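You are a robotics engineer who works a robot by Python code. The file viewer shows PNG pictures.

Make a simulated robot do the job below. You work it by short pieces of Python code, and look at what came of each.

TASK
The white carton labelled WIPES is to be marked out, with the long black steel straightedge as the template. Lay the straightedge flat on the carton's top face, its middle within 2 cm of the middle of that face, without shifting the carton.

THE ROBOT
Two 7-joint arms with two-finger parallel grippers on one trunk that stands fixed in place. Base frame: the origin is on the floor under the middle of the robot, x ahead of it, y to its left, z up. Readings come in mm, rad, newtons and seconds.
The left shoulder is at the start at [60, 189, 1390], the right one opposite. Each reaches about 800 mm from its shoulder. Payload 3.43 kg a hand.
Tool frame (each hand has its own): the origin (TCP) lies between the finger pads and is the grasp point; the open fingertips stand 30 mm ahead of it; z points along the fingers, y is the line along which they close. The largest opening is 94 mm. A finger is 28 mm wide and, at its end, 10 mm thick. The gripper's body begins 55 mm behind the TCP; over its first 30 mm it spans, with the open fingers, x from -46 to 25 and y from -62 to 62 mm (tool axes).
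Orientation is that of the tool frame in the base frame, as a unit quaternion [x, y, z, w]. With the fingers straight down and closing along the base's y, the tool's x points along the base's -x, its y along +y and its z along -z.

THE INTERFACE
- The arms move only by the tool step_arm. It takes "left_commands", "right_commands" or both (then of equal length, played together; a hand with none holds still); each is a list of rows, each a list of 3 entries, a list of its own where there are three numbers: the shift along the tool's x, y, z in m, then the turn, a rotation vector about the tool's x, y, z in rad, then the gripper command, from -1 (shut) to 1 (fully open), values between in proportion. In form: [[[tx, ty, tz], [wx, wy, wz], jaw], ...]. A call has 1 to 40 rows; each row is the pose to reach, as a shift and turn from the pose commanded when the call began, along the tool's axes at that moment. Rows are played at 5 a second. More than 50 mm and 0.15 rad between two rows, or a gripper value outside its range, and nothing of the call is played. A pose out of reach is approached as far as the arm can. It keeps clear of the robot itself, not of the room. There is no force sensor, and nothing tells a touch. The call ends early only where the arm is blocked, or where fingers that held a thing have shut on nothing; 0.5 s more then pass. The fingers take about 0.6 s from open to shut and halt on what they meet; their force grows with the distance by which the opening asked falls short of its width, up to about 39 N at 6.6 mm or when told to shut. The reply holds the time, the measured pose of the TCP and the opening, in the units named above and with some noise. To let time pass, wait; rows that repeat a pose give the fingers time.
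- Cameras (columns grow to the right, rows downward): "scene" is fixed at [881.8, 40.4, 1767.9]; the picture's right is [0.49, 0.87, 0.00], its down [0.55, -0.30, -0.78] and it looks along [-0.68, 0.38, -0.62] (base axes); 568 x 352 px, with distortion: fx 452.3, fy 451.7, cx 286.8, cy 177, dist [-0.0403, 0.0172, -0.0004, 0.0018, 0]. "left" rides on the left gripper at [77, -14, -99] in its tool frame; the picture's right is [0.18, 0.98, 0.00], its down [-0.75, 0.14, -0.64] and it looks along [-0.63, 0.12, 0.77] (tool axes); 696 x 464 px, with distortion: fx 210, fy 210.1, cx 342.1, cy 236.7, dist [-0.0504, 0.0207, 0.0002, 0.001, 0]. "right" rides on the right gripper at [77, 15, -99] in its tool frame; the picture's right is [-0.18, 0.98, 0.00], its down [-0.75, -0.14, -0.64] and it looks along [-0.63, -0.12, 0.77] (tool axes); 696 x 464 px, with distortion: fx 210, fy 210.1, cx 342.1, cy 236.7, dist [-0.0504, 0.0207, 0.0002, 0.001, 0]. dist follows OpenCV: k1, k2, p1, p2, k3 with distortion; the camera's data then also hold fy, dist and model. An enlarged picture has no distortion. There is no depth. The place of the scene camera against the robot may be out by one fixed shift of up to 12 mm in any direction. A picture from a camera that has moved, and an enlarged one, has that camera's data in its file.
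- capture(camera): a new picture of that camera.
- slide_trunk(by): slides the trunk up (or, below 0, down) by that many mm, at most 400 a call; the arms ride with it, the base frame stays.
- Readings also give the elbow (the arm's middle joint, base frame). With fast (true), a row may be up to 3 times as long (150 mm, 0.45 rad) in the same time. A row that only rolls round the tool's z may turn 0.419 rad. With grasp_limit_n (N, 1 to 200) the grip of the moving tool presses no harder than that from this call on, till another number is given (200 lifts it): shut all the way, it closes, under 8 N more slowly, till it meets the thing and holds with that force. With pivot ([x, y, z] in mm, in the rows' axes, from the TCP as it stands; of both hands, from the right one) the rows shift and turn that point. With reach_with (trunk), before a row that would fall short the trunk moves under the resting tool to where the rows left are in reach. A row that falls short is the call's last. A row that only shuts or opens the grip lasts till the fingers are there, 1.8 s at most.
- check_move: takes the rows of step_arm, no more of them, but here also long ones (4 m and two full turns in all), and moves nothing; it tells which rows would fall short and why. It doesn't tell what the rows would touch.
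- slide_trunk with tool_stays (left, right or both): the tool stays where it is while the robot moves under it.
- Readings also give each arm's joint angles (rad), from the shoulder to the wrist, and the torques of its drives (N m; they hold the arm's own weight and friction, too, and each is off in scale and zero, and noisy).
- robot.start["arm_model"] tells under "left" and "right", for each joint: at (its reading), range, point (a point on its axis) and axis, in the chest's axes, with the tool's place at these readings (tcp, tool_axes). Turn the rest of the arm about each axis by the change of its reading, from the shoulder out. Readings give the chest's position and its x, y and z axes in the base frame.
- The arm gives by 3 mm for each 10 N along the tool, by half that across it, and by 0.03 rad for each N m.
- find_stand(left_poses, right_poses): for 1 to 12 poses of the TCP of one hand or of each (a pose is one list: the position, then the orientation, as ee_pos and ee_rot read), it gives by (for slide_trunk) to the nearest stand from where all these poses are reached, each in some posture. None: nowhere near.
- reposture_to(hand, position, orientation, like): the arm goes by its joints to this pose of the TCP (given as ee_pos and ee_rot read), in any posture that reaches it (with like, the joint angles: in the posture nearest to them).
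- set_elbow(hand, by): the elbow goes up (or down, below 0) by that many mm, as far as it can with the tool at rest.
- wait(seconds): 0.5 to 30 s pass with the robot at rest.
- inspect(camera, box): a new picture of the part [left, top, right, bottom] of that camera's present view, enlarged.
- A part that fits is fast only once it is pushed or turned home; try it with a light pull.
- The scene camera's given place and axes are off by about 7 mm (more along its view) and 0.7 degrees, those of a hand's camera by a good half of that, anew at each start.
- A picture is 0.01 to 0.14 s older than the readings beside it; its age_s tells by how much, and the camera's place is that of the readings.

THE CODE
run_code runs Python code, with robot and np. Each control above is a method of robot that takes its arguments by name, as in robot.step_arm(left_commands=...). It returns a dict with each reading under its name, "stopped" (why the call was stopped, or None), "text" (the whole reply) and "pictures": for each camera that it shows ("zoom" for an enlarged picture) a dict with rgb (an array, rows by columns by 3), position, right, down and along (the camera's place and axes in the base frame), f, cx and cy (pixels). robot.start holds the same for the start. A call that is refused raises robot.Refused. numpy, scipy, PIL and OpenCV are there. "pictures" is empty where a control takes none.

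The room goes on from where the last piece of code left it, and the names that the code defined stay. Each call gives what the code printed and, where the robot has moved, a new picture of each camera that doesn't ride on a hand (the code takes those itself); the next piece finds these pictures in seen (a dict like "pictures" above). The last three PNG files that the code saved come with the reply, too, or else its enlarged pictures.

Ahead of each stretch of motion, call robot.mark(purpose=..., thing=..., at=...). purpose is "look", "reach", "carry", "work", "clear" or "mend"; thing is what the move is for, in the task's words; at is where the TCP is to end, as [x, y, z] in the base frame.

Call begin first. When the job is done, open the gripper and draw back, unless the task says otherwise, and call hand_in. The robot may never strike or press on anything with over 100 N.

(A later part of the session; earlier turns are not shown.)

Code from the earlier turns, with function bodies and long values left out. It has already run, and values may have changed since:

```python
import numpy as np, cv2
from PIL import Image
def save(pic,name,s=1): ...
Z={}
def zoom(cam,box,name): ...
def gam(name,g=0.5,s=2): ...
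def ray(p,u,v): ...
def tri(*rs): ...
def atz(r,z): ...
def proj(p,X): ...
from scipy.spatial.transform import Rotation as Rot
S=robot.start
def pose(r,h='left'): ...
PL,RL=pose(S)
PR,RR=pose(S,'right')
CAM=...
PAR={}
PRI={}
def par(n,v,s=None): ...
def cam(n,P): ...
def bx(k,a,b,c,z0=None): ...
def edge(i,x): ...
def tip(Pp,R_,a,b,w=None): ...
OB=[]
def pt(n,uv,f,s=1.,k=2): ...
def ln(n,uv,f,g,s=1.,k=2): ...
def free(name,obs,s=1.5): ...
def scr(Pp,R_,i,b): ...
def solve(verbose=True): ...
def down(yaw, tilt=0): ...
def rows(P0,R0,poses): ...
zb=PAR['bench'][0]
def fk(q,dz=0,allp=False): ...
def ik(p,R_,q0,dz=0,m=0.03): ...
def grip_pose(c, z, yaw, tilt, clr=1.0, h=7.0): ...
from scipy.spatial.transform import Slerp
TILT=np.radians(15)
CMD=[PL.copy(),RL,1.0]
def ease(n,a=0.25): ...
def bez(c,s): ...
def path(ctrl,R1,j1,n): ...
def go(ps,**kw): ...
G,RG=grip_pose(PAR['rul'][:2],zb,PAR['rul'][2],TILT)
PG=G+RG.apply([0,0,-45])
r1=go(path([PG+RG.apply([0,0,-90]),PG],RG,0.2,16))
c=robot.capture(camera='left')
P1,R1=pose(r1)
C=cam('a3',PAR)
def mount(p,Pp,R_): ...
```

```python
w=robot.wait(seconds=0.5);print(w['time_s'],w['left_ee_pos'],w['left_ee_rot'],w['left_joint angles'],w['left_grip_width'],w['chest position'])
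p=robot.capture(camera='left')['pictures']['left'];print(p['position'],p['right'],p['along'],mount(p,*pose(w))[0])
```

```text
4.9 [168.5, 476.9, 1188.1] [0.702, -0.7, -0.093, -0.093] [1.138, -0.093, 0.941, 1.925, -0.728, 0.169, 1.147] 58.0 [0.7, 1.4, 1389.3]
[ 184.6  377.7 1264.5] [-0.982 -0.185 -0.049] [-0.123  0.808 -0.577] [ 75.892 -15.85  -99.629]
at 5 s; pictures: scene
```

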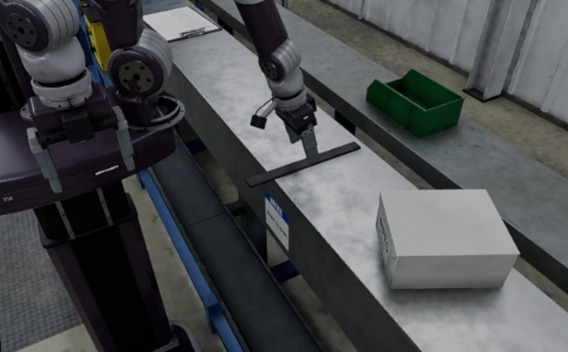

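```python
MA={'l':(mount(Z['z9'],PL,RL)[1]+mount(Z['a1'],P1,R1)[1])/2,'r':mount(Z['z10'],PR,RR)[1]};MP={'l':np.array([77,-14.5,-99.5]),'r':np.array([77,14.5,-99.5])}
ST={'z3':'d0','z9':'d0','z11':'d0','a1':'d1','a3':'d1','a5':'d1','l1':'d1','z6':'dr','z10':'dr','z12':'dr'}
for k in ('d0','d1','dr'): par(k,[0]*6,[1,1,1,.002,.002,.002])
PRI['d1']=(np.zeros(6),np.array([.01,.01,.01,.002,.002,.002]))
def stn(n,P):
    p=Z[n];A=np.array([p['right'],p['down'],p['along']]).T;o=p['position']
    if n in ST: d=P[ST[n]];A=Rot.from_rotvec(d[3:]).as_matrix()@A;o=o+d[:3]
    return o,A
def cam(n,P):
    o,A=stn(n,P);e=P[CAM[n]];B=A@Rot.from_rotvec(e[3:]).as_matrix()
    q=dict(Z[n]);q.update(position=o+A@e[:3],right=B[:,0],down=B[:,1],along=B[:,2]);return q
def tool(n,P):
    o,A=stn(n,P);Rm=A@MA[CAM[n]];return o-Rm@MP[CAM[n]],Rm
def tip(n,a,b,w=94):
    def f(P):
        o,Rm=tool(n,P);return o+Rm@(P['tip']*[a,b,1]+[0,b*(w-94)/2,0])
    return f
def scr(n,i,b):
    def f(P):
        o,Rm=tool(n,P);return o+Rm@np.array([P['scr'][0],b*P['scr'][i],P['scr'][3]])
    return f
def isk(f,names): return f.__qualname__.split('.')[0] in names
def isrul(f): return isk(f,['bx']) and 'rul' in [c.cell_contents for c in f.__closure__ if isinstance(c.cell_contents,str)]
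OB[:]=[o for o in OB if not isk(o[3],['tip','scr']) and not isrul(o[3])]
pt('z7',(405,609),tip('z9',-1,-1),2);pt('z7',(801,512),tip('z9',-1,1),2);pt('z7',(741,468),tip('z9',1,1),2)
pt('z8',(431,647),tip('z10',-1,-1),2);pt('z8',(879,510),tip('z10',-1,1),2)
pt('z9',(423,214),tip('z9',1,-1),1.5);pt('z9',(981,311),tip('z9',1,1),1.5);pt('z9',(925,433),tip('z9',-1,1),1.5)
pt('z10',(362,299),tip('z10',1,-1),1.5);pt('z10',(419,415),tip('z10',-1,-1),1.5);pt('z10',(915,200),tip('z10',1,1),2)
for uv,c in [((224,649),(1,-1)),((490,679),(2,-1)),((1067,744),(2,1)),((1282,768),(1,1))]: pt('z9',uv,scr('z9',*c),2)
for uv,c in [((92,772),(1,-1)),((295,751),(2,-1)),((845,692),(2,1)),((1098,665),(1,1))]: pt('z10',uv,scr('z10',*c),2)
pt('a1',(573,552),tip('a1',1,-1,58),1);pt('a1',(837,598),tip('a1',1,1,58),1);pt('a1',(800,692),tip('a1',-1,1,58),1)
pt('a4',(323,274),tip('a1',1,1,58),1.5)
par('ch',[2],[.5]);par('rul',[168,490.7,1.574,300,30,8],[50,50,.2,30,10,4])
def ru(a,b,lev,k='rul',z0=None): # lev: 3 top face edge, 2 upper side, 1 lower side
    def f(P):
        x,y,t,_,_,_=P[k][:6];l,w,h=P['rul'][3:];c=P['ch'][0];u=np.array([np.cos(t),np.sin(t),0]);v=np.array([-np.sin(t),np.cos(t),0])
        return np.array([x,y,P['bench'][0]+(0 if z0 is None else z0(P))+{3:h,2:h-c,1:c,0:0}[lev]])+a*l/2*u+b*(w/2-(c if lev in(0,3) else 0))*v
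    return f
pt('z4',(183,371),ru(-1,1,3),2);pt('z4',(173,385),ru(-1,1,2),4);pt('z4',(266,516),ru(-1,-1,0),3)
pt('z5',(712,252),ru(1,1,3),2);pt('z5',(819,342),ru(1,-1,2),2);pt('z5',(815,372),ru(1,-1,1),3)
for uv in [(428,281),(527,296),(950,363)]: ln('z9',uv,ru(-1,-1,2),ru(1,-1,2),.7)
for uv in [(440,216),(533,231)]: ln('z9',uv,ru(-1,1,1),ru(1,1,1),.7)
pt('z9',(1039,318),ru(1,1,1),1.5)
pt('a5',(468,626),ru(1,-1,3),1.5);pt('a5',(452,609),ru(1,-1,2),1.5);pt('a5',(677,653),ru(1,1,3),1.5);pt('a5',(694,640),ru(1,1,2),1.5)
for uv in [(732,0),(686,300)]: ln('a1',uv,ru(-1,-1,2),ru(1,-1,2),1)
for uv in [(932,0),(893,122)]: ln('a1',uv,ru(-1,1,2),ru(1,1,2),1)
ln('a5',(551,0),ru(-1,-1,2),ru(1,-1,2),1.5);ln('a5',(910,0),ru(-1,1,2),ru(1,1,2),1.5)
for n,uv,s in [('a1',(0,714),1),('a1',(1392,893),1),('a5',(238,618),1.5),('a5',(1303,759),1.5),('a3',(628,556),1)]: ln(n,uv,edge(2,0),edge(2,300),s)
pt('a3',(429,830),bx('box',1,1,1),2);pt('a3',(5,512),bx('box',-1,1,1),3);pt('a3',(636,590),bx('box',1,1,0),5);pt('a3',(497,186),bx('box',-1,1,0),6)
pt('a1',(645,9),lambda P:P['n1'],1)
free('n3',[('z14',(316,368)),('a1',(930,86))]);free('w1',[('z6',(785,186)),('a3',(328,151))]);free('w2',[('z6',(977,258)),('a3',(17,313))])
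free('b7',[('z13',(251,553)),('z11',(1001,480)),('a5',(1085,808))])
solve();print(tool('a1',PAR))
```

```text
s [-0.424  5.573 16.603 -0.01   0.003  0.006] +- [3.026 2.123 2.808 0.002 0.003 0.002]
l [-4.165  1.414  1.583  0.007 -0.011  0.003] +- [0.4   0.495 0.882 0.002 0.003 0.002]
r [ 3.864 -3.531 -1.184  0.002  0.001  0.005] +- [0.374 0.522 0.91  0.003 0.002 0.002]
bench [1110.249  401.825  658.129    0.002] +- [0.973 0.854 1.178 0.003]
rul [168.446 489.803   1.573 296.17   29.968   8.217] +- [0.397 0.737 0.003 1.062 0.264 0.568]
box [520.484 556.999   1.066 199.185 158.563  88.838] +- [1.239 1.296 0.004 1.044 0.843 0.746]
tip [13.575 47.883 29.932] +- [0.212 0.251 0.492]
scr [ 23.632  39.813  21.823 -63.427] +- [0.786 0.635 0.373 0.847]
d0 [-0.059 -0.66   1.26  -0.001 -0.    -0.001] +- [0.692 0.76  0.737 0.002 0.002 0.002]
d1 [-0.     0.    -0.    -0.     0.001  0.   ] +- [0.01  0.01  0.01  0.002 0.002 0.002]
dr [ 0.783  0.523 -0.142  0.001  0.    -0.   ] +- [0.968 0.95  0.813 0.002 0.002 0.002]
ch [2.083] +- [0.215]
cost 32.2538778766376 239
(array([ 169.053,  476.857, 1188.156]), array([[ 0.004, -1.   , -0.002],
       [-0.966, -0.005,  0.26 ],
       [-0.26 ,  0.001, -0.966]]))
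at 5 s; pictures: none, as the robot has not moved
```

```python
zb=PAR['bench'][0];OFF=tool('a1',PAR)[0]-CMD[0]
G,RG=grip_pose(PAR['rul'][:2],zb,PAR['rul'][2],TILT,clr=0.8,h=6.2);print(G,OFF)
Gc=G-OFF*[.7,.7,1]
robot.mark(purpose='reach',thing='long black steel straightedge',at=G.round(1).tolist())
r2=go(path([Gc],RG,0.2,6))
zoom('left',[200,50,500,300],'b1');gam('b1',0.7);zoom('scene',[275,130,345,185],'b2');gam('b2',0.6)
CAM.update(b1='l',b2='s');print(tool('b1',PAR))
```

```text
[ 168.447  488.94  1143.547] [ 1.232 -0.642  2.045]
time_s: 6.3
left_ee_pos: [167.2, 486.4, 1149.3]
left_ee_rot: [0.703, -0.699, -0.091, -0.1]
left_grip_width: 58.0
left_joint angles: [1.162, -0.084, 1.173, 1.714, -0.827, 0.129, 1.227]
left_joint torques: [0.35, -4.04, -3.6, -0.83, -0.01, 0.44, -0.15]
left_elbow: [116.4, 320.3, 1588.5]
right_ee_pos: [281.1, 44.4, 1361.5]
right_ee_rot: [0.0, 1.0, 0.0, 0.0]
right_grip_width: 94.2
right_joint angles: [-0.815, 0.173, -0.035, 2.059, 0.0, 0.942, 0.815]
right_joint torques: [0.05, -6.41, -8.48, -3.54, 0.03, -0.02, 0.02]
right_elbow: [116.3, -127.7, 1699.5]
left joints allow a turn about the tool's z of: [6.109, -2.094]
trunk travel left (down, up): [-962.0, 28.0]
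chest position: [-0.4, -1.2, 1389.6]
chest axes: [[1.0, 0.0, 0.0006], [0.0, 1.0, 0.0011], [-0.0006, -0.0011, 1.0]]
stopped None err [-0.385 -2.989  7.798] [ 0.009 -0.013  0.002]
b1 (460, 696, 3) {'position': array([ 181.9,  386.3, 1225.3]), 'right': array([-0.982, -0.181, -0.062]), 'down': array([-0.154,  0.557,  0.816]), 'along': array([-0.113,  0.811, -0.574]), 'f': 374.7, 'cx': 334.5, 'cy': 344.1, 'age_s': 0.038}
b2 (351, 568, 3) {'position': array([ 881.8,   40.4, 1767.9]), 'right': array([0.486, 0.874, 0.   ]), 'down': array([ 0.546, -0.304, -0.781]), 'along': array([-0.682,  0.38 , -0.625]), 'f': 2883.1, 'cx': 136.2, 'cy': 300.0, 'age_s': 0.063}
(array([ 168.32 ,  486.843, 1149.486]), array([[ 0.005, -1.   ,  0.013],
       [-0.964, -0.001,  0.264],
       [-0.264, -0.013, -0.964]]))
at 6 s; pictures: scene, b1.png, b2.png
```

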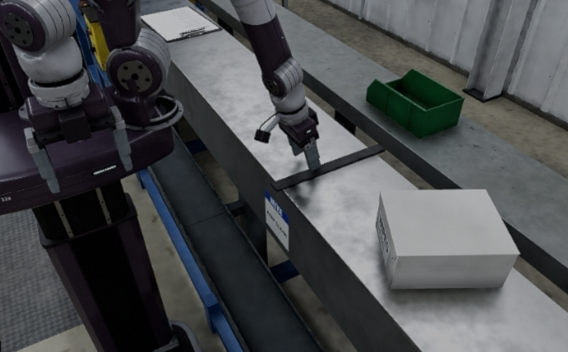

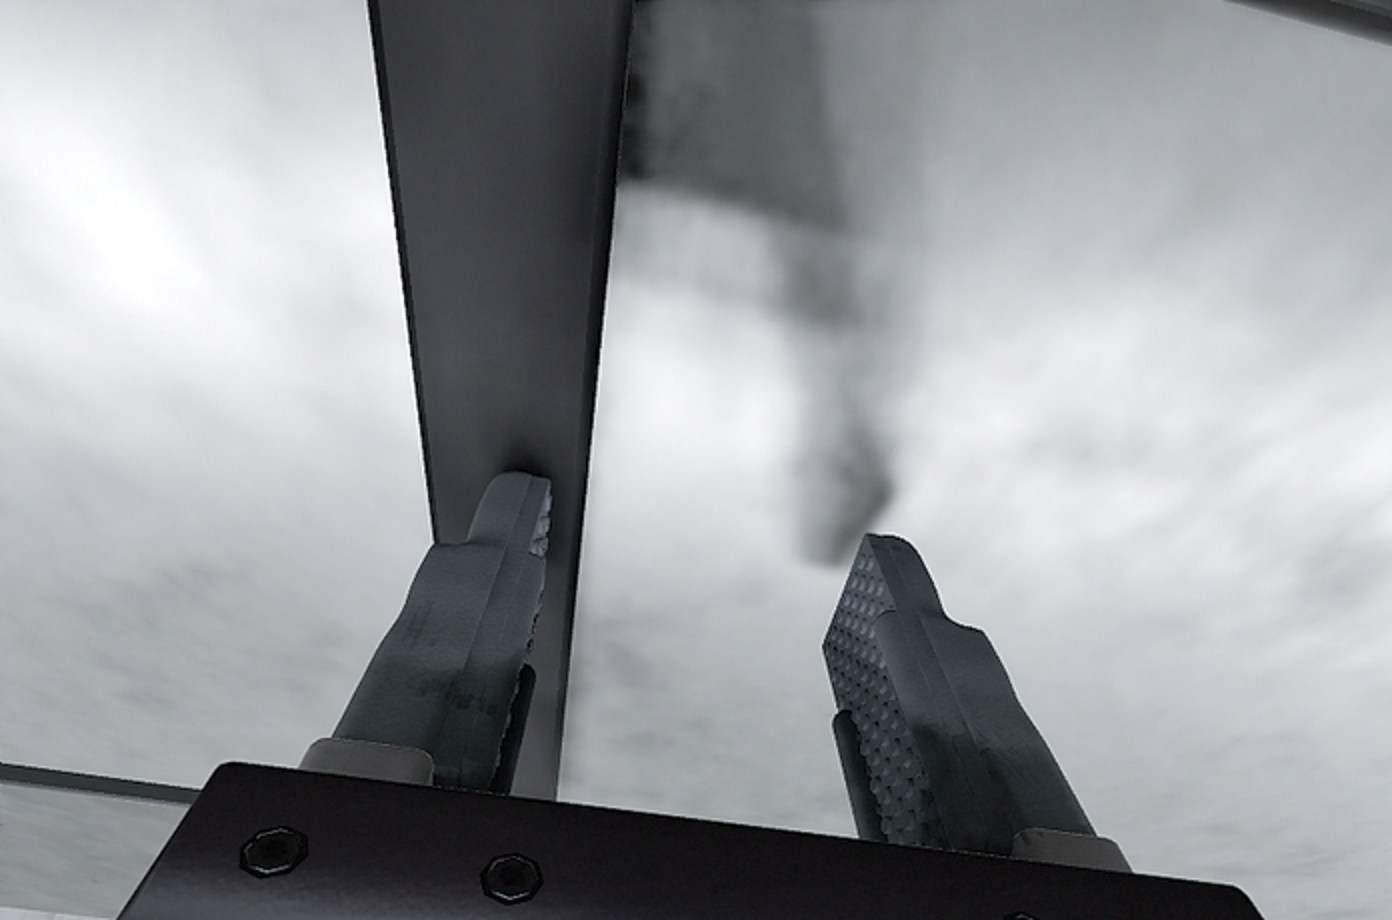

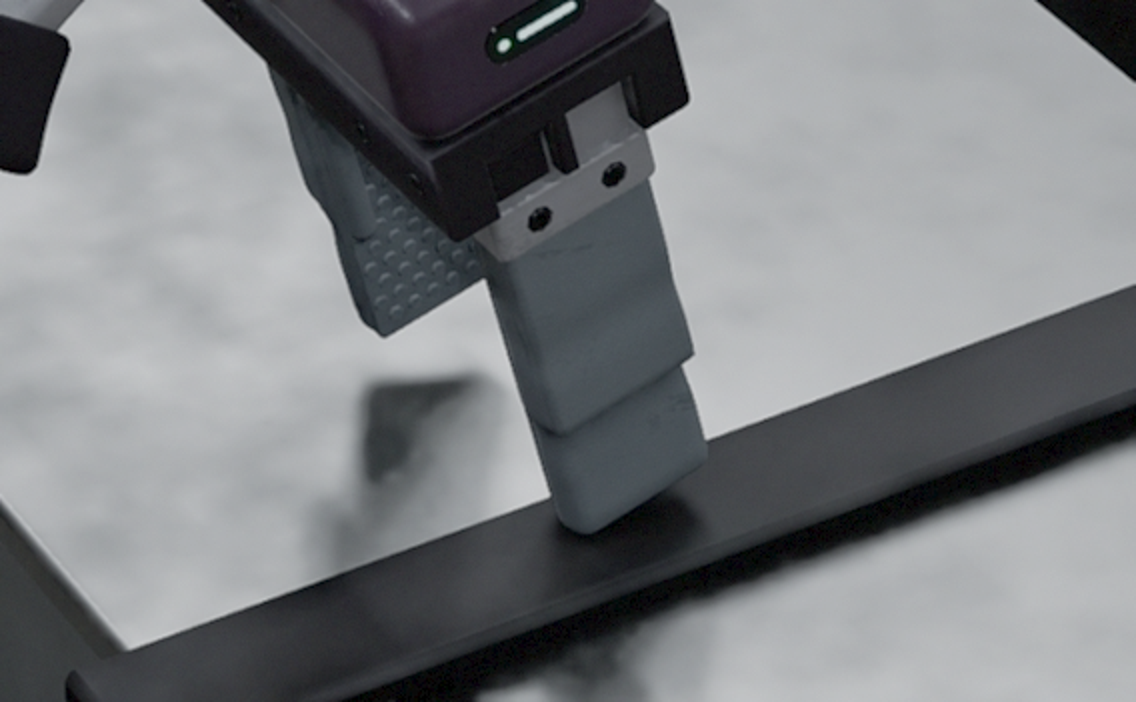

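```python
zoom('scene',[260,130,400,205],'b3');gam('b3',0.6);zoom('scene',[365,175,535,305],'b4');gam('b4',1)
Z['l2']=robot.capture(camera='left')['pictures']['left'];gam('l2',0.8)
CAM.update(b3='s',b4='s',l2='l')
```

```text
b3 (351, 568, 3) {'position': array([ 881.8,   40.4, 1767.9]), 'right': array([0.486, 0.874, 0.   ]), 'down': array([ 0.546, -0.304, -0.781]), 'along': array([-0.682,  0.38 , -0.625]), 'f': 1832.8, 'cx': 108.6, 'cy': 214.1, 'age_s': 0.063}
b4 (351, 568, 3) {'position': array([ 881.8,   40.4, 1767.9]), 'right': array([0.486, 0.874, 0.   ]), 'down': array([ 0.546, -0.304, -0.781]), 'along': array([-0.682,  0.38 , -0.625]), 'f': 1205.5, 'cx': -154.4, 'cy': 5.2, 'age_s': 0.063}
at 6 s; pictures: b3.png, b4.png, l2.png
```

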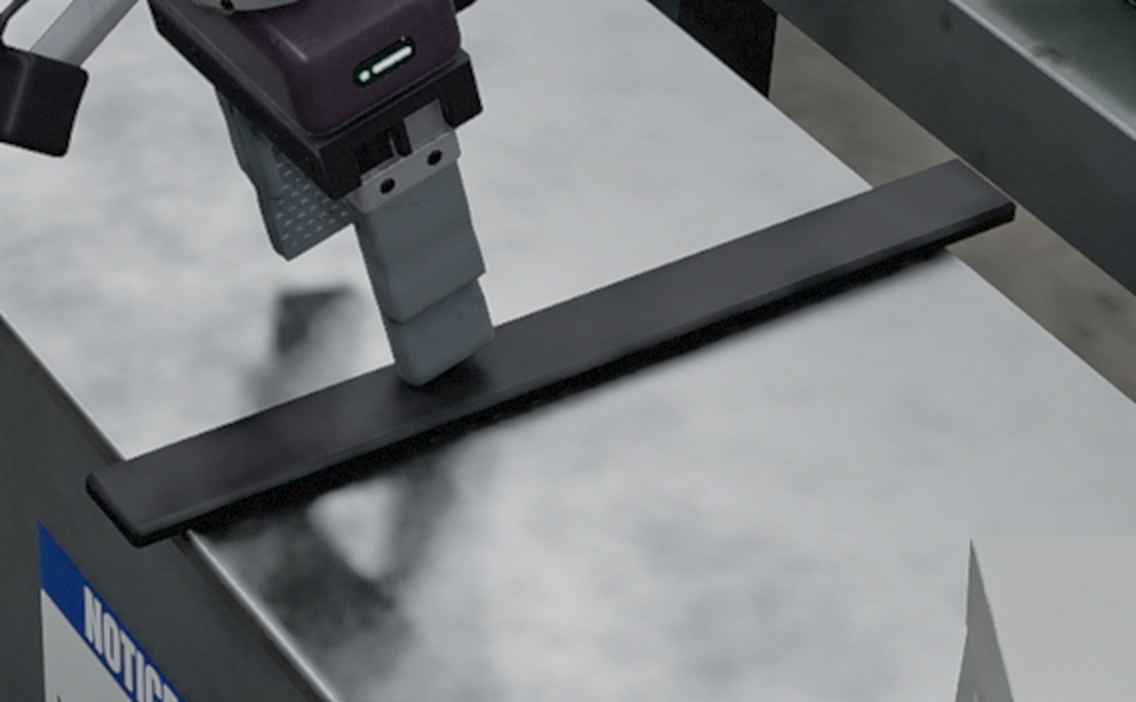

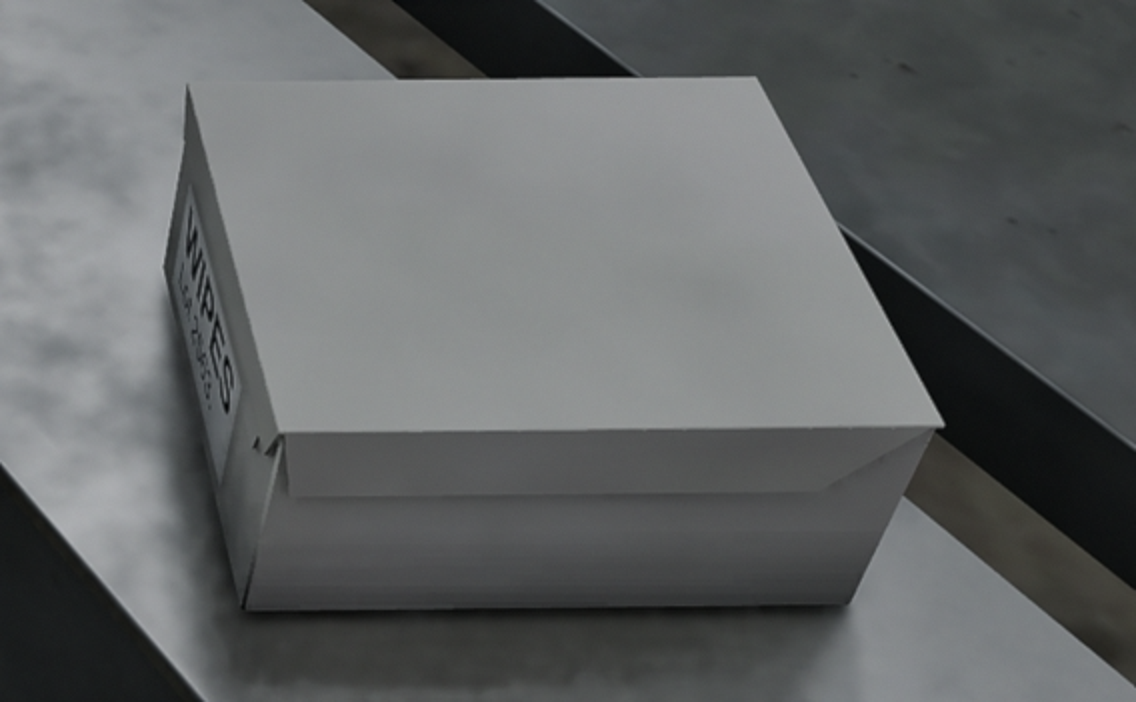

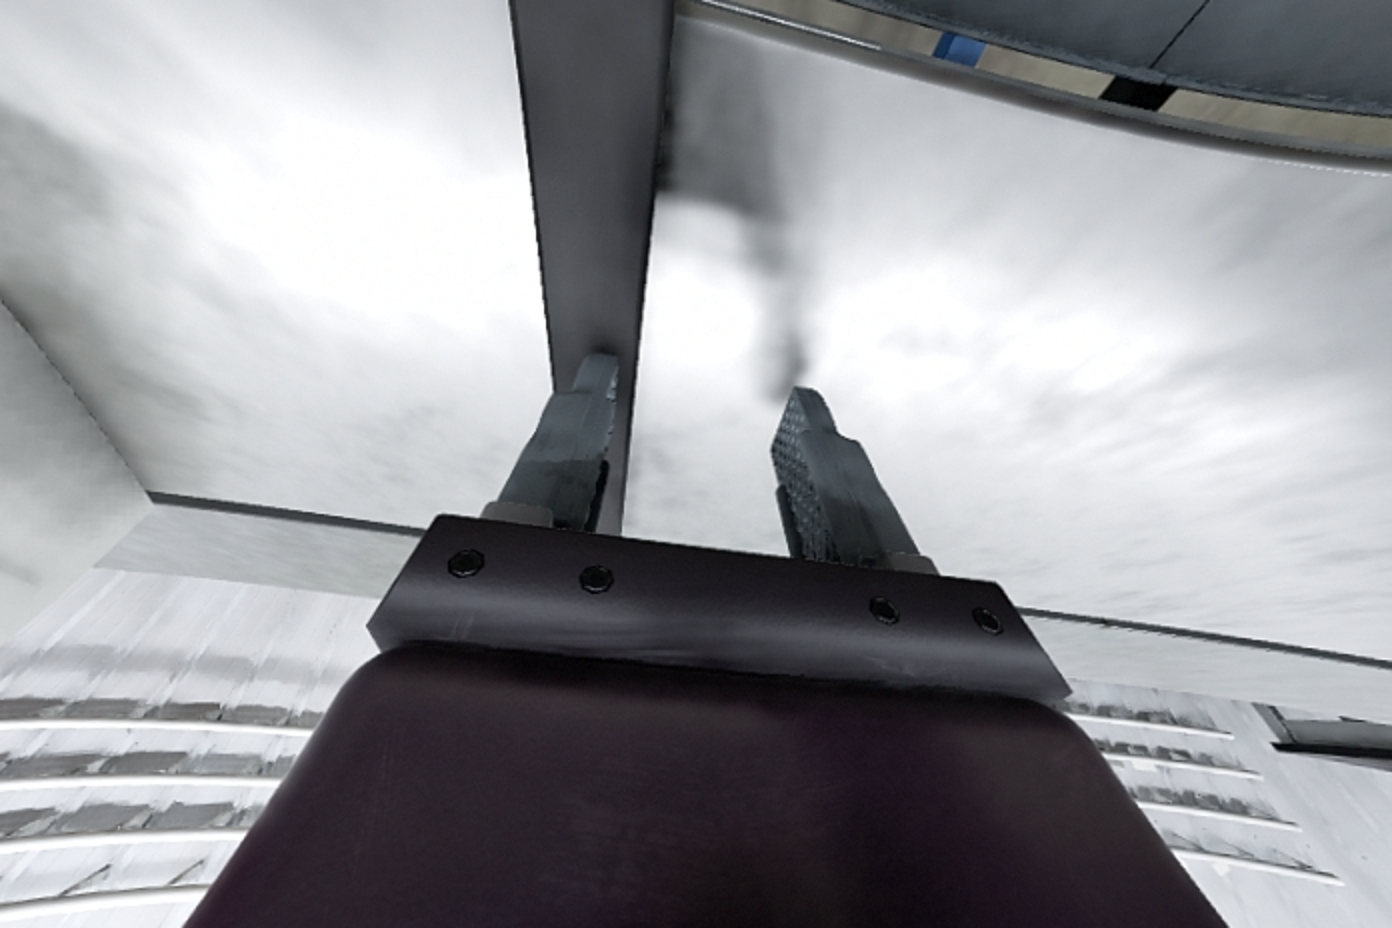

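```python
ST.update(b1='d2',l2='d2');par('d2',[0]*6,[1,1,1,.003,.003,.003]);par('rul2',[203,535,1.57,0,0,0],[50,50,.2,1,1,1])
k='rul2'
pt('b3',(92,473),ru(-1,1,3,k),1.5);pt('b3',(138,548),ru(-1,-1,0,k),2);pt('b3',(957,159),ru(1,1,3,k),1.5);pt('b3',(1015,206),ru(1,-1,2,k),1.5);pt('b3',(1014,220),ru(1,-1,1,k),2)
for uv in [(368,0),(433,540)]: ln('b1',uv,ru(-1,-1,2,k),ru(1,-1,2,k),1)
for uv in [(601,350),(558,798)]: ln('b1',uv,ru(-1,1,1,k),ru(1,1,1,k),1)
pt('b2',(384,338),tip('b1',1,1,58),1.5)
pt('b1',(551,479),tip('b1',1,-1,58),1);pt('b1',(867,533),tip('b1',1,1,58),1);pt('b1',(823,646),tip('b1',-1,1,58),1)
ln('b1',(0,763),edge(2,0),edge(2,300),1)
solve();print(tool('b1',PAR));print('contact corner',tip('b1',1,-1,58)(PAR),'top',PAR['bench'][0]+PAR['rul'][5])
```

```text
s [-0.536  5.466 16.012 -0.01   0.003  0.006] +- [2.985 2.085 2.762 0.002 0.003 0.002]
l [-4.255  1.471  1.574  0.007 -0.011  0.003] +- [0.372 0.479 0.866 0.002 0.002 0.002]
r [ 3.933 -3.525 -1.235  0.002  0.001  0.005] +- [0.355 0.508 0.897 0.003 0.002 0.002]
bench [1110.057  401.928  658.4      0.002] +- [0.914 0.826 1.107 0.003]
rul [168.506 490.037   1.572 296.255  29.939   8.168] +- [0.365 0.691 0.003 0.985 0.24  0.531]
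box [520.794 557.142   1.066 199.336 158.631  88.991] +- [1.214 1.259 0.003 1.032 0.839 0.718]
tip [13.581 47.952 29.933] +- [0.177 0.225 0.492]
scr [ 23.453  39.939  21.893 -63.356] +- [0.708 0.588 0.349 0.814]
d0 [-0.062 -0.545  1.253 -0.001 -0.    -0.002] +- [0.678 0.741 0.727 0.002 0.002 0.002]
d1 [-0.     0.    -0.    -0.     0.001  0.   ] +- [0.01  0.01  0.01  0.002 0.002 0.002]
dr [ 0.797  0.413 -0.089  0.001  0.    -0.   ] +- [0.967 0.931 0.807 0.002 0.002 0.002]
ch [2.064] +- [0.21]
d2 [-0.263 -0.542  0.803 -0.     0.     0.001] +- [0.679 0.71  0.694 0.003 0.003 0.003]
rul2 [206.541 534.355   1.578   0.      0.      0.   ] +- [0.683 0.889 0.004 1.    1.    1.   ]
cost 34.96238388631845 274
(array([ 167.942,  486.284, 1150.285]), array([[ 0.006, -1.   ,  0.012],
       [-0.964, -0.002,  0.264],
       [-0.264, -0.013, -0.964]]))
contact corner [ 198.338  481.155 1118.23 ] top 1118.2255848769605
at 6 s; pictures: none, as the robot has not moved
```

```python
zb=PAR['bench'][0]
G,RG=grip_pose(PAR['rul2'][:2],zb,PAR['rul2'][2],TILT,clr=0.8,h=6.2);Gc=G-OFF*[.7,.7,1]
PG=Gc+[0,-4,22]
robot.mark(purpose='mend',thing='long black steel straightedge',at=PG.round(1).tolist())
r3=go(path([CMD[0]+[0,-4,30],CMD[0]+[0,0,40],PG+[0,-3,14],PG],RG,0.2,8))
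zoom('left',[200,50,500,300],'c1');gam('c1',0.7);zoom('scene',[260,130,400,205],'c2');gam('c2',0.6)
CAM.update(c1='l',c2='s');print(tool('c1',PAR))
def overlay(n,segs,g=0.7):
    a=(255*(Z[n]['rgb']/255.)**g).astype(np.uint8);a=cv2.resize(a,None,fx=2,fy=2,interpolation=cv2.INTER_CUBIC);C=cam(n,PAR)
    for p,q in segs: cv2.line(a,tuple(int(round(x)) for x in 2*proj(C,p)),tuple(int(round(x)) for x in 2*proj(C,q)),(255,0,0),1)
    Image.fromarray(a).save(n+'.png')
cs=[ru(a,b,2,'rul2')(PAR) for a,b in [(-1,-1),(1,-1),(1,1),(-1,1)]];sg=list(zip(cs,cs[1:]+cs[:1]))
overlay('c1',sg);overlay('c2',sg)
```

```text
time_s: 8.3
left_ee_pos: [205.2, 527.5, 1165.2]
left_ee_rot: [0.702, -0.7, -0.092, -0.092]
left_grip_width: 55.5
left_joint angles: [1.098, 0.183, 0.834, 1.724, -0.635, 0.202, 1.089]
left_joint torques: [0.17, -13.57, -7.26, -3.77, -0.08, -0.35, 0.04]
left_elbow: [141.8, 348.3, 1599.0]
right_ee_pos: [282.5, 47.5, 1362.5]
right_ee_rot: [0.0, 1.0, -0.001, 0.0]
right_grip_width: 94.2
right_joint angles: [-0.813, 0.171, -0.035, 2.061, 0.0, 0.944, 0.813]
right_joint torques: [-0.03, -6.15, -8.63, -3.57, -0.01, 0.04, 0.01]
right_elbow: [117.5, -131.3, 1701.1]
left joints allow a turn about the tool's z of: [5.061, -2.269]
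trunk travel left (down, up): [-962.0, 28.0]
chest position: [0.2, 1.7, 1389.1]
chest axes: [[1.0, 0.0, -0.0004], [0.0, 1.0, -0.0015], [0.0004, 0.0015, 1.0]]
stopped None err [-0.485 -2.441  1.89 ] [-0.001 -0.    -0.004]
c1 (460, 696, 3) {'position': array([ 220.5,  428.1, 1240.9]), 'right': array([-0.982, -0.182, -0.047]), 'down': array([-0.143,  0.561,  0.816]), 'along': array([-0.122,  0.808, -0.577]), 'f': 374.7, 'cx': 334.5, 'cy': 344.1, 'age_s': 0.034}
c2 (351, 568, 3) {'position': array([ 881.8,   40.4, 1767.9]), 'right': array([0.486, 0.874, 0.   ]), 'down': array([ 0.546, -0.304, -0.781]), 'along': array([-0.682,  0.38 , -0.625]), 'f': 1832.8, 'cx': 108.6, 'cy': 214.1, 'age_s': 0.059}
(array([ 205.702,  528.224, 1164.77 ]), array([[ 0.002, -1.   , -0.001],
       [-0.966, -0.002,  0.259],
       [-0.259,  0.001, -0.966]]))
at 8 s; pictures: scene, c1.png, c2.png
```

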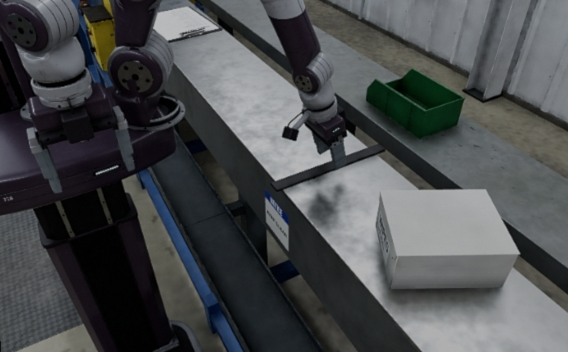

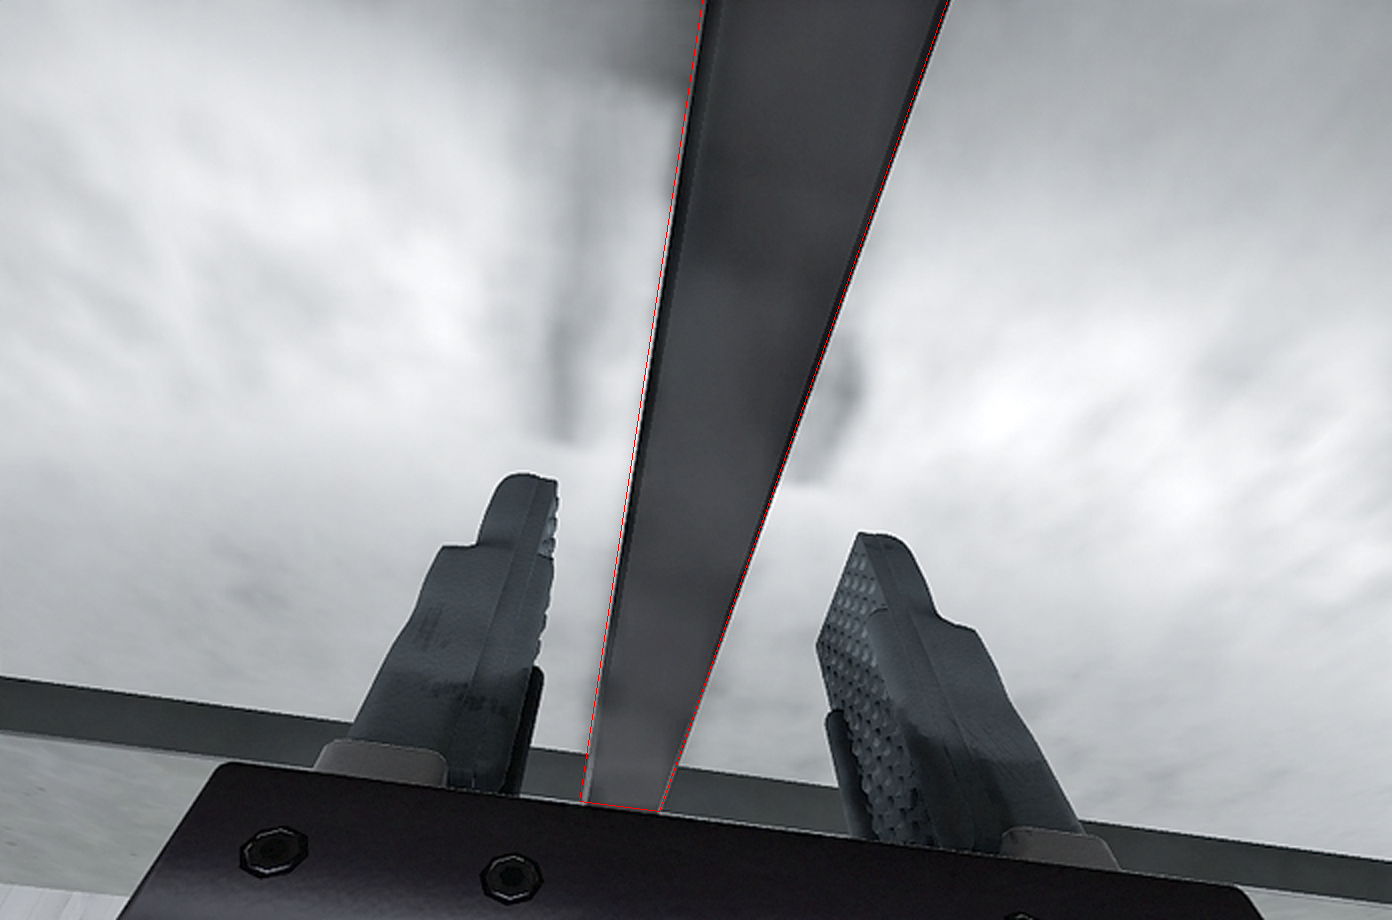

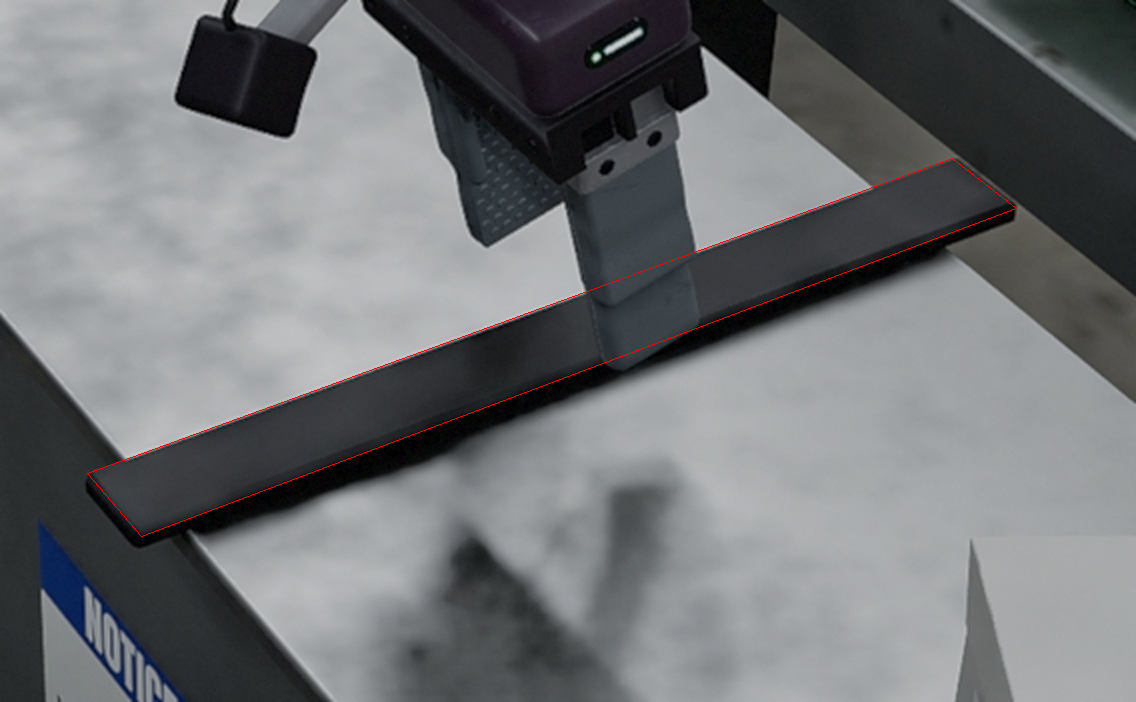

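```python
Gc=G-np.array([0.3,-1.5,1.8])
robot.mark(purpose='reach',thing='long black steel straightedge',at=G.round(1).tolist())
r4=go(path([Gc],RG,0.2,4))
zoom('left',[200,50,500,300],'c1');zoom('scene',[260,130,400,205],'c2');print(G,tool('c1',PAR))
overlay('c1',sg);overlay('c2',sg)
```

```text
time_s: 9.4
left_ee_pos: [207.3, 533.7, 1141.8]
left_ee_rot: [0.702, -0.7, -0.092, -0.092]
left_grip_width: 55.7
left_joint angles: [1.105, 0.216, 0.918, 1.628, -0.696, 0.183, 1.145]
left_joint torques: [0.26, -14.34, -6.99, -3.44, -0.05, -0.12, 0.04]
left_elbow: [148.1, 361.2, 1578.5]
right_ee_pos: [282.6, 47.4, 1362.5]
right_ee_rot: [0.0, 1.0, -0.001, 0.0]
right_grip_width: 94.2
right_joint angles: [-0.813, 0.171, -0.035, 2.061, 0.0, 0.944, 0.813]
right_joint torques: [-0.07, -6.0, -8.73, -3.66, 0.04, -0.03, 0.04]
right_elbow: [117.5, -131.3, 1701.1]
left joints allow a turn about the tool's z of: [5.411, -2.269]
trunk travel left (down, up): [-962.0, 28.0]
chest position: [0.3, 1.5, 1389.2]
chest axes: [[1.0, 0.0, -0.0005], [0.0, 1.0, -0.0013], [0.0005, 0.0013, 1.0]]
stopped None err [ 1.053 -1.292  0.245] [-0.001 -0.    -0.004]
c1 (460, 696, 3) {'position': array([ 222.8,  434.5, 1218.2]), 'right': array([-0.982, -0.181, -0.049]), 'down': array([-0.144,  0.561,  0.815]), 'along': array([-0.12 ,  0.808, -0.577]), 'f': 374.7, 'cx': 334.5, 'cy': 344.1, 'age_s': 0.032}
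c2 (351, 568, 3) {'position': array([ 881.8,   40.4, 1767.9]), 'right': array([0.486, 0.874, 0.   ]), 'down': array([ 0.546, -0.304, -0.781]), 'along': array([-0.682,  0.38 , -0.625]), 'f': 1832.8, 'cx': 108.6, 'cy': 214.1, 'age_s': 0.09}
[ 206.547  533.492 1143.355] (array([ 208.283,  534.661, 1142.058]), array([[ 0.001, -1.   ,  0.001],
       [-0.966, -0.001,  0.259],
       [-0.259, -0.001, -0.966]]))
at 9 s; pictures: scene, c1.png, c2.png
```

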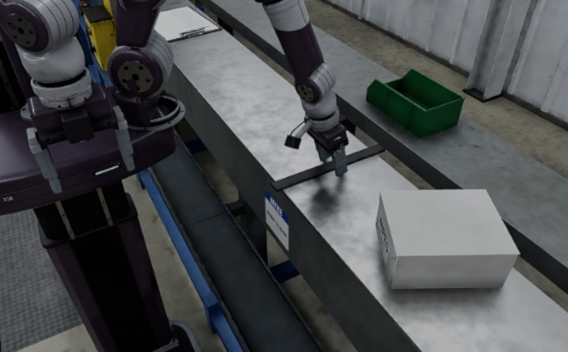

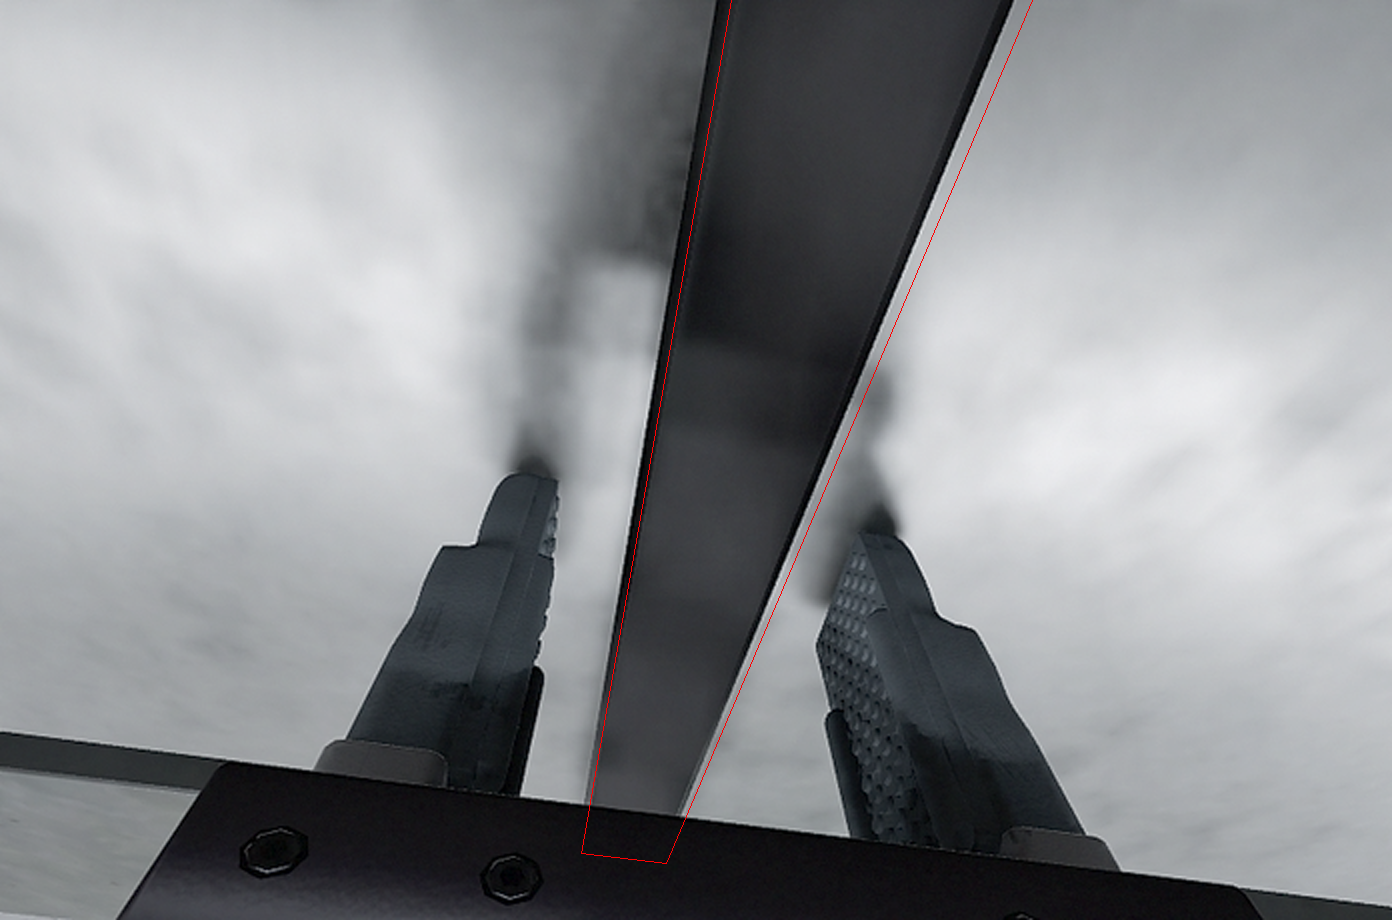

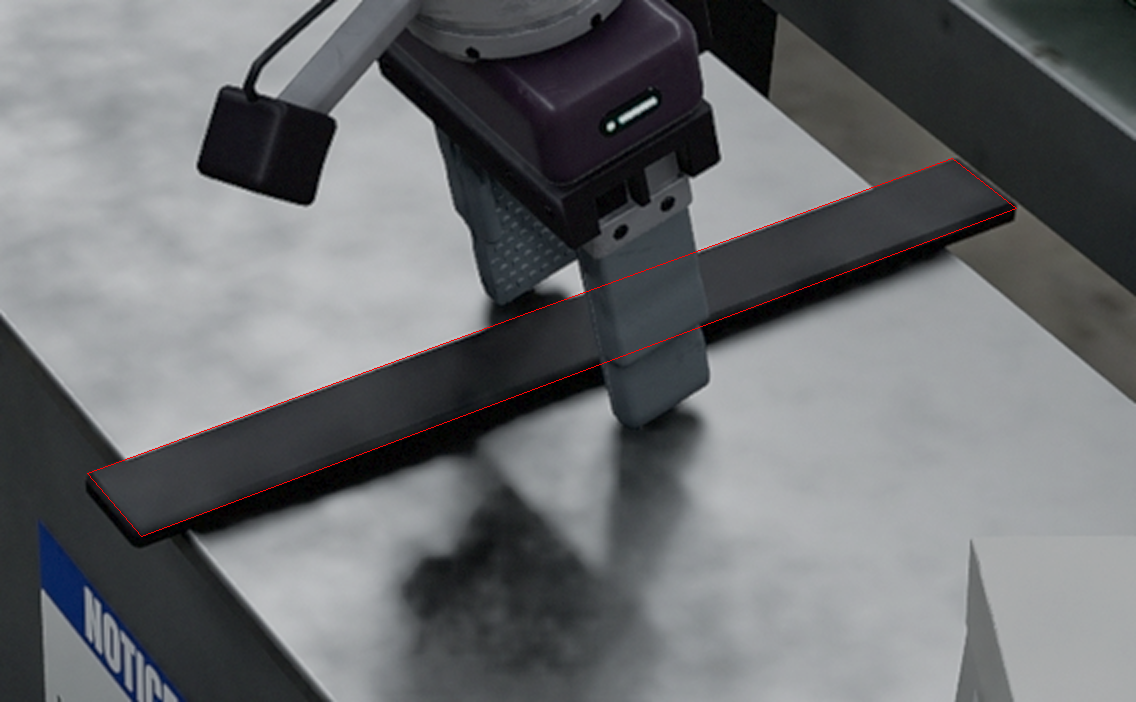

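```python
r5=go([(CMD[0],CMD[1],-1.0)])
zoom('left',[200,0,500,300],'g0');gam('g0',0.7)
if 25<r5['left_grip_width']<32:
    U=CMD[0]+[10,0,125]
    robot.mark(purpose='carry',thing='long black steel straightedge',at=U.round(1).tolist())
    r6=go(path([CMD[0]+[0,0,30],U],RG,-1.0,9))
    zoom('left',[200,0,500,300],'g1');gam('g1',0.7);zoom('scene',[250,70,430,200],'g2');gam('g2',0.6)
```

```text
time_s: 10.0
left_ee_pos: [207.5, 533.9, 1141.8]
left_ee_rot: [0.702, -0.7, -0.092, -0.092]
left_grip_width: 29.4
left_joint angles: [1.105, 0.22, 0.915, 1.63, -0.693, 0.185, 1.141]
left_joint torques: [0.18, -14.17, -8.03, -3.41, -0.04, -0.27, -0.05]
left_elbow: [148.1, 361.2, 1578.5]
right_ee_pos: [282.5, 47.6, 1362.4]
right_ee_rot: [0.0, 1.0, -0.001, 0.0]
right_grip_width: 94.2
right_joint angles: [-0.813, 0.171, -0.035, 2.061, 0.0, 0.944, 0.813]
right_joint torques: [0.05, -6.33, -8.63, -3.63, 0.03, 0.04, 0.02]
right_elbow: [114.2, -127.0, 1699.6]
left joints allow a turn about the tool's z of: [5.411, -2.269]
trunk travel left (down, up): [-962.0, 28.0]
chest position: [0.2, 1.6, 1389.1]
chest axes: [[1.0, 0.0, -0.0004], [0.0, 1.0, -0.0014], [0.0004, 0.0014, 1.0]]
stopped None err [ 1.253 -1.092  0.245] [-0.001 -0.    -0.004]
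g0 (460, 696, 3) {'position': array([ 222.9,  434.8, 1218.3]), 'right': array([-0.982, -0.181, -0.049]), 'down': array([-0.144,  0.561,  0.815]), 'along': array([-0.12 ,  0.807, -0.578]), 'f': 312.5, 'cx': 336.2, 'cy': 363.3, 'age_s': 0.031}
time_s: 12.3
left_ee_pos: [216.8, 532.3, 1269.3]
left_ee_rot: [0.702, -0.7, -0.091, -0.091]
left_grip_width: 29.4
left_joint angles: [1.073, 0.094, 0.504, 1.871, -0.284, 0.457, 0.744]
left_joint torques: [0.31, -13.87, -7.85, -5.53, -0.12, -0.56, 0.05]
left_elbow: [122.3, 309.1, 1657.5]
right_ee_pos: [282.6, 47.8, 1362.4]
right_ee_rot: [0.0, 1.0, -0.001, 0.0]
right_grip_width: 94.2
right_joint angles: [-0.813, 0.171, -0.035, 2.061, 0.0, 0.944, 0.813]
right_joint torques: [0.03, -6.64, -8.55, -3.42, 0.05, -0.02, 0.02]
right_elbow: [114.2, -127.0, 1699.6]
left joints allow a turn about the tool's z of: [3.665, -2.269]
trunk travel left (down, up): [-962.0, 28.0]
chest position: [0.3, 1.9, 1389.1]
chest axes: [[1.0, 0.0, -0.0005], [0.0, 1.0, -0.0016], [0.0005, 0.0016, 1.0]]
stopped None err [ 0.553 -2.692  2.745] [-0.004 -0.    -0.004]
g1 (460, 696, 3) {'position': array([ 232.6,  432.4, 1345.7]), 'right': array([-0.982, -0.181, -0.047]), 'down': array([-0.142,  0.563,  0.814]), 'along': array([-0.121,  0.807, -0.579]), 'f': 312.5, 'cx': 336.2, 'cy': 363.3, 'age_s': 0.043}
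g2 (351, 568, 3) {'position': array([ 881.8,   40.4, 1767.9]), 'right': array([0.486, 0.874, 0.   ]), 'down': array([ 0.546, -0.304, -0.781]), 'along': array([-0.682,  0.38 , -0.625]), 'f': 1214.6, 'cx': 140.5, 'cy': 288.8, 'age_s': 0.068}
at 12 s; pictures: scene, g0.png, g1.png, g2.png
```

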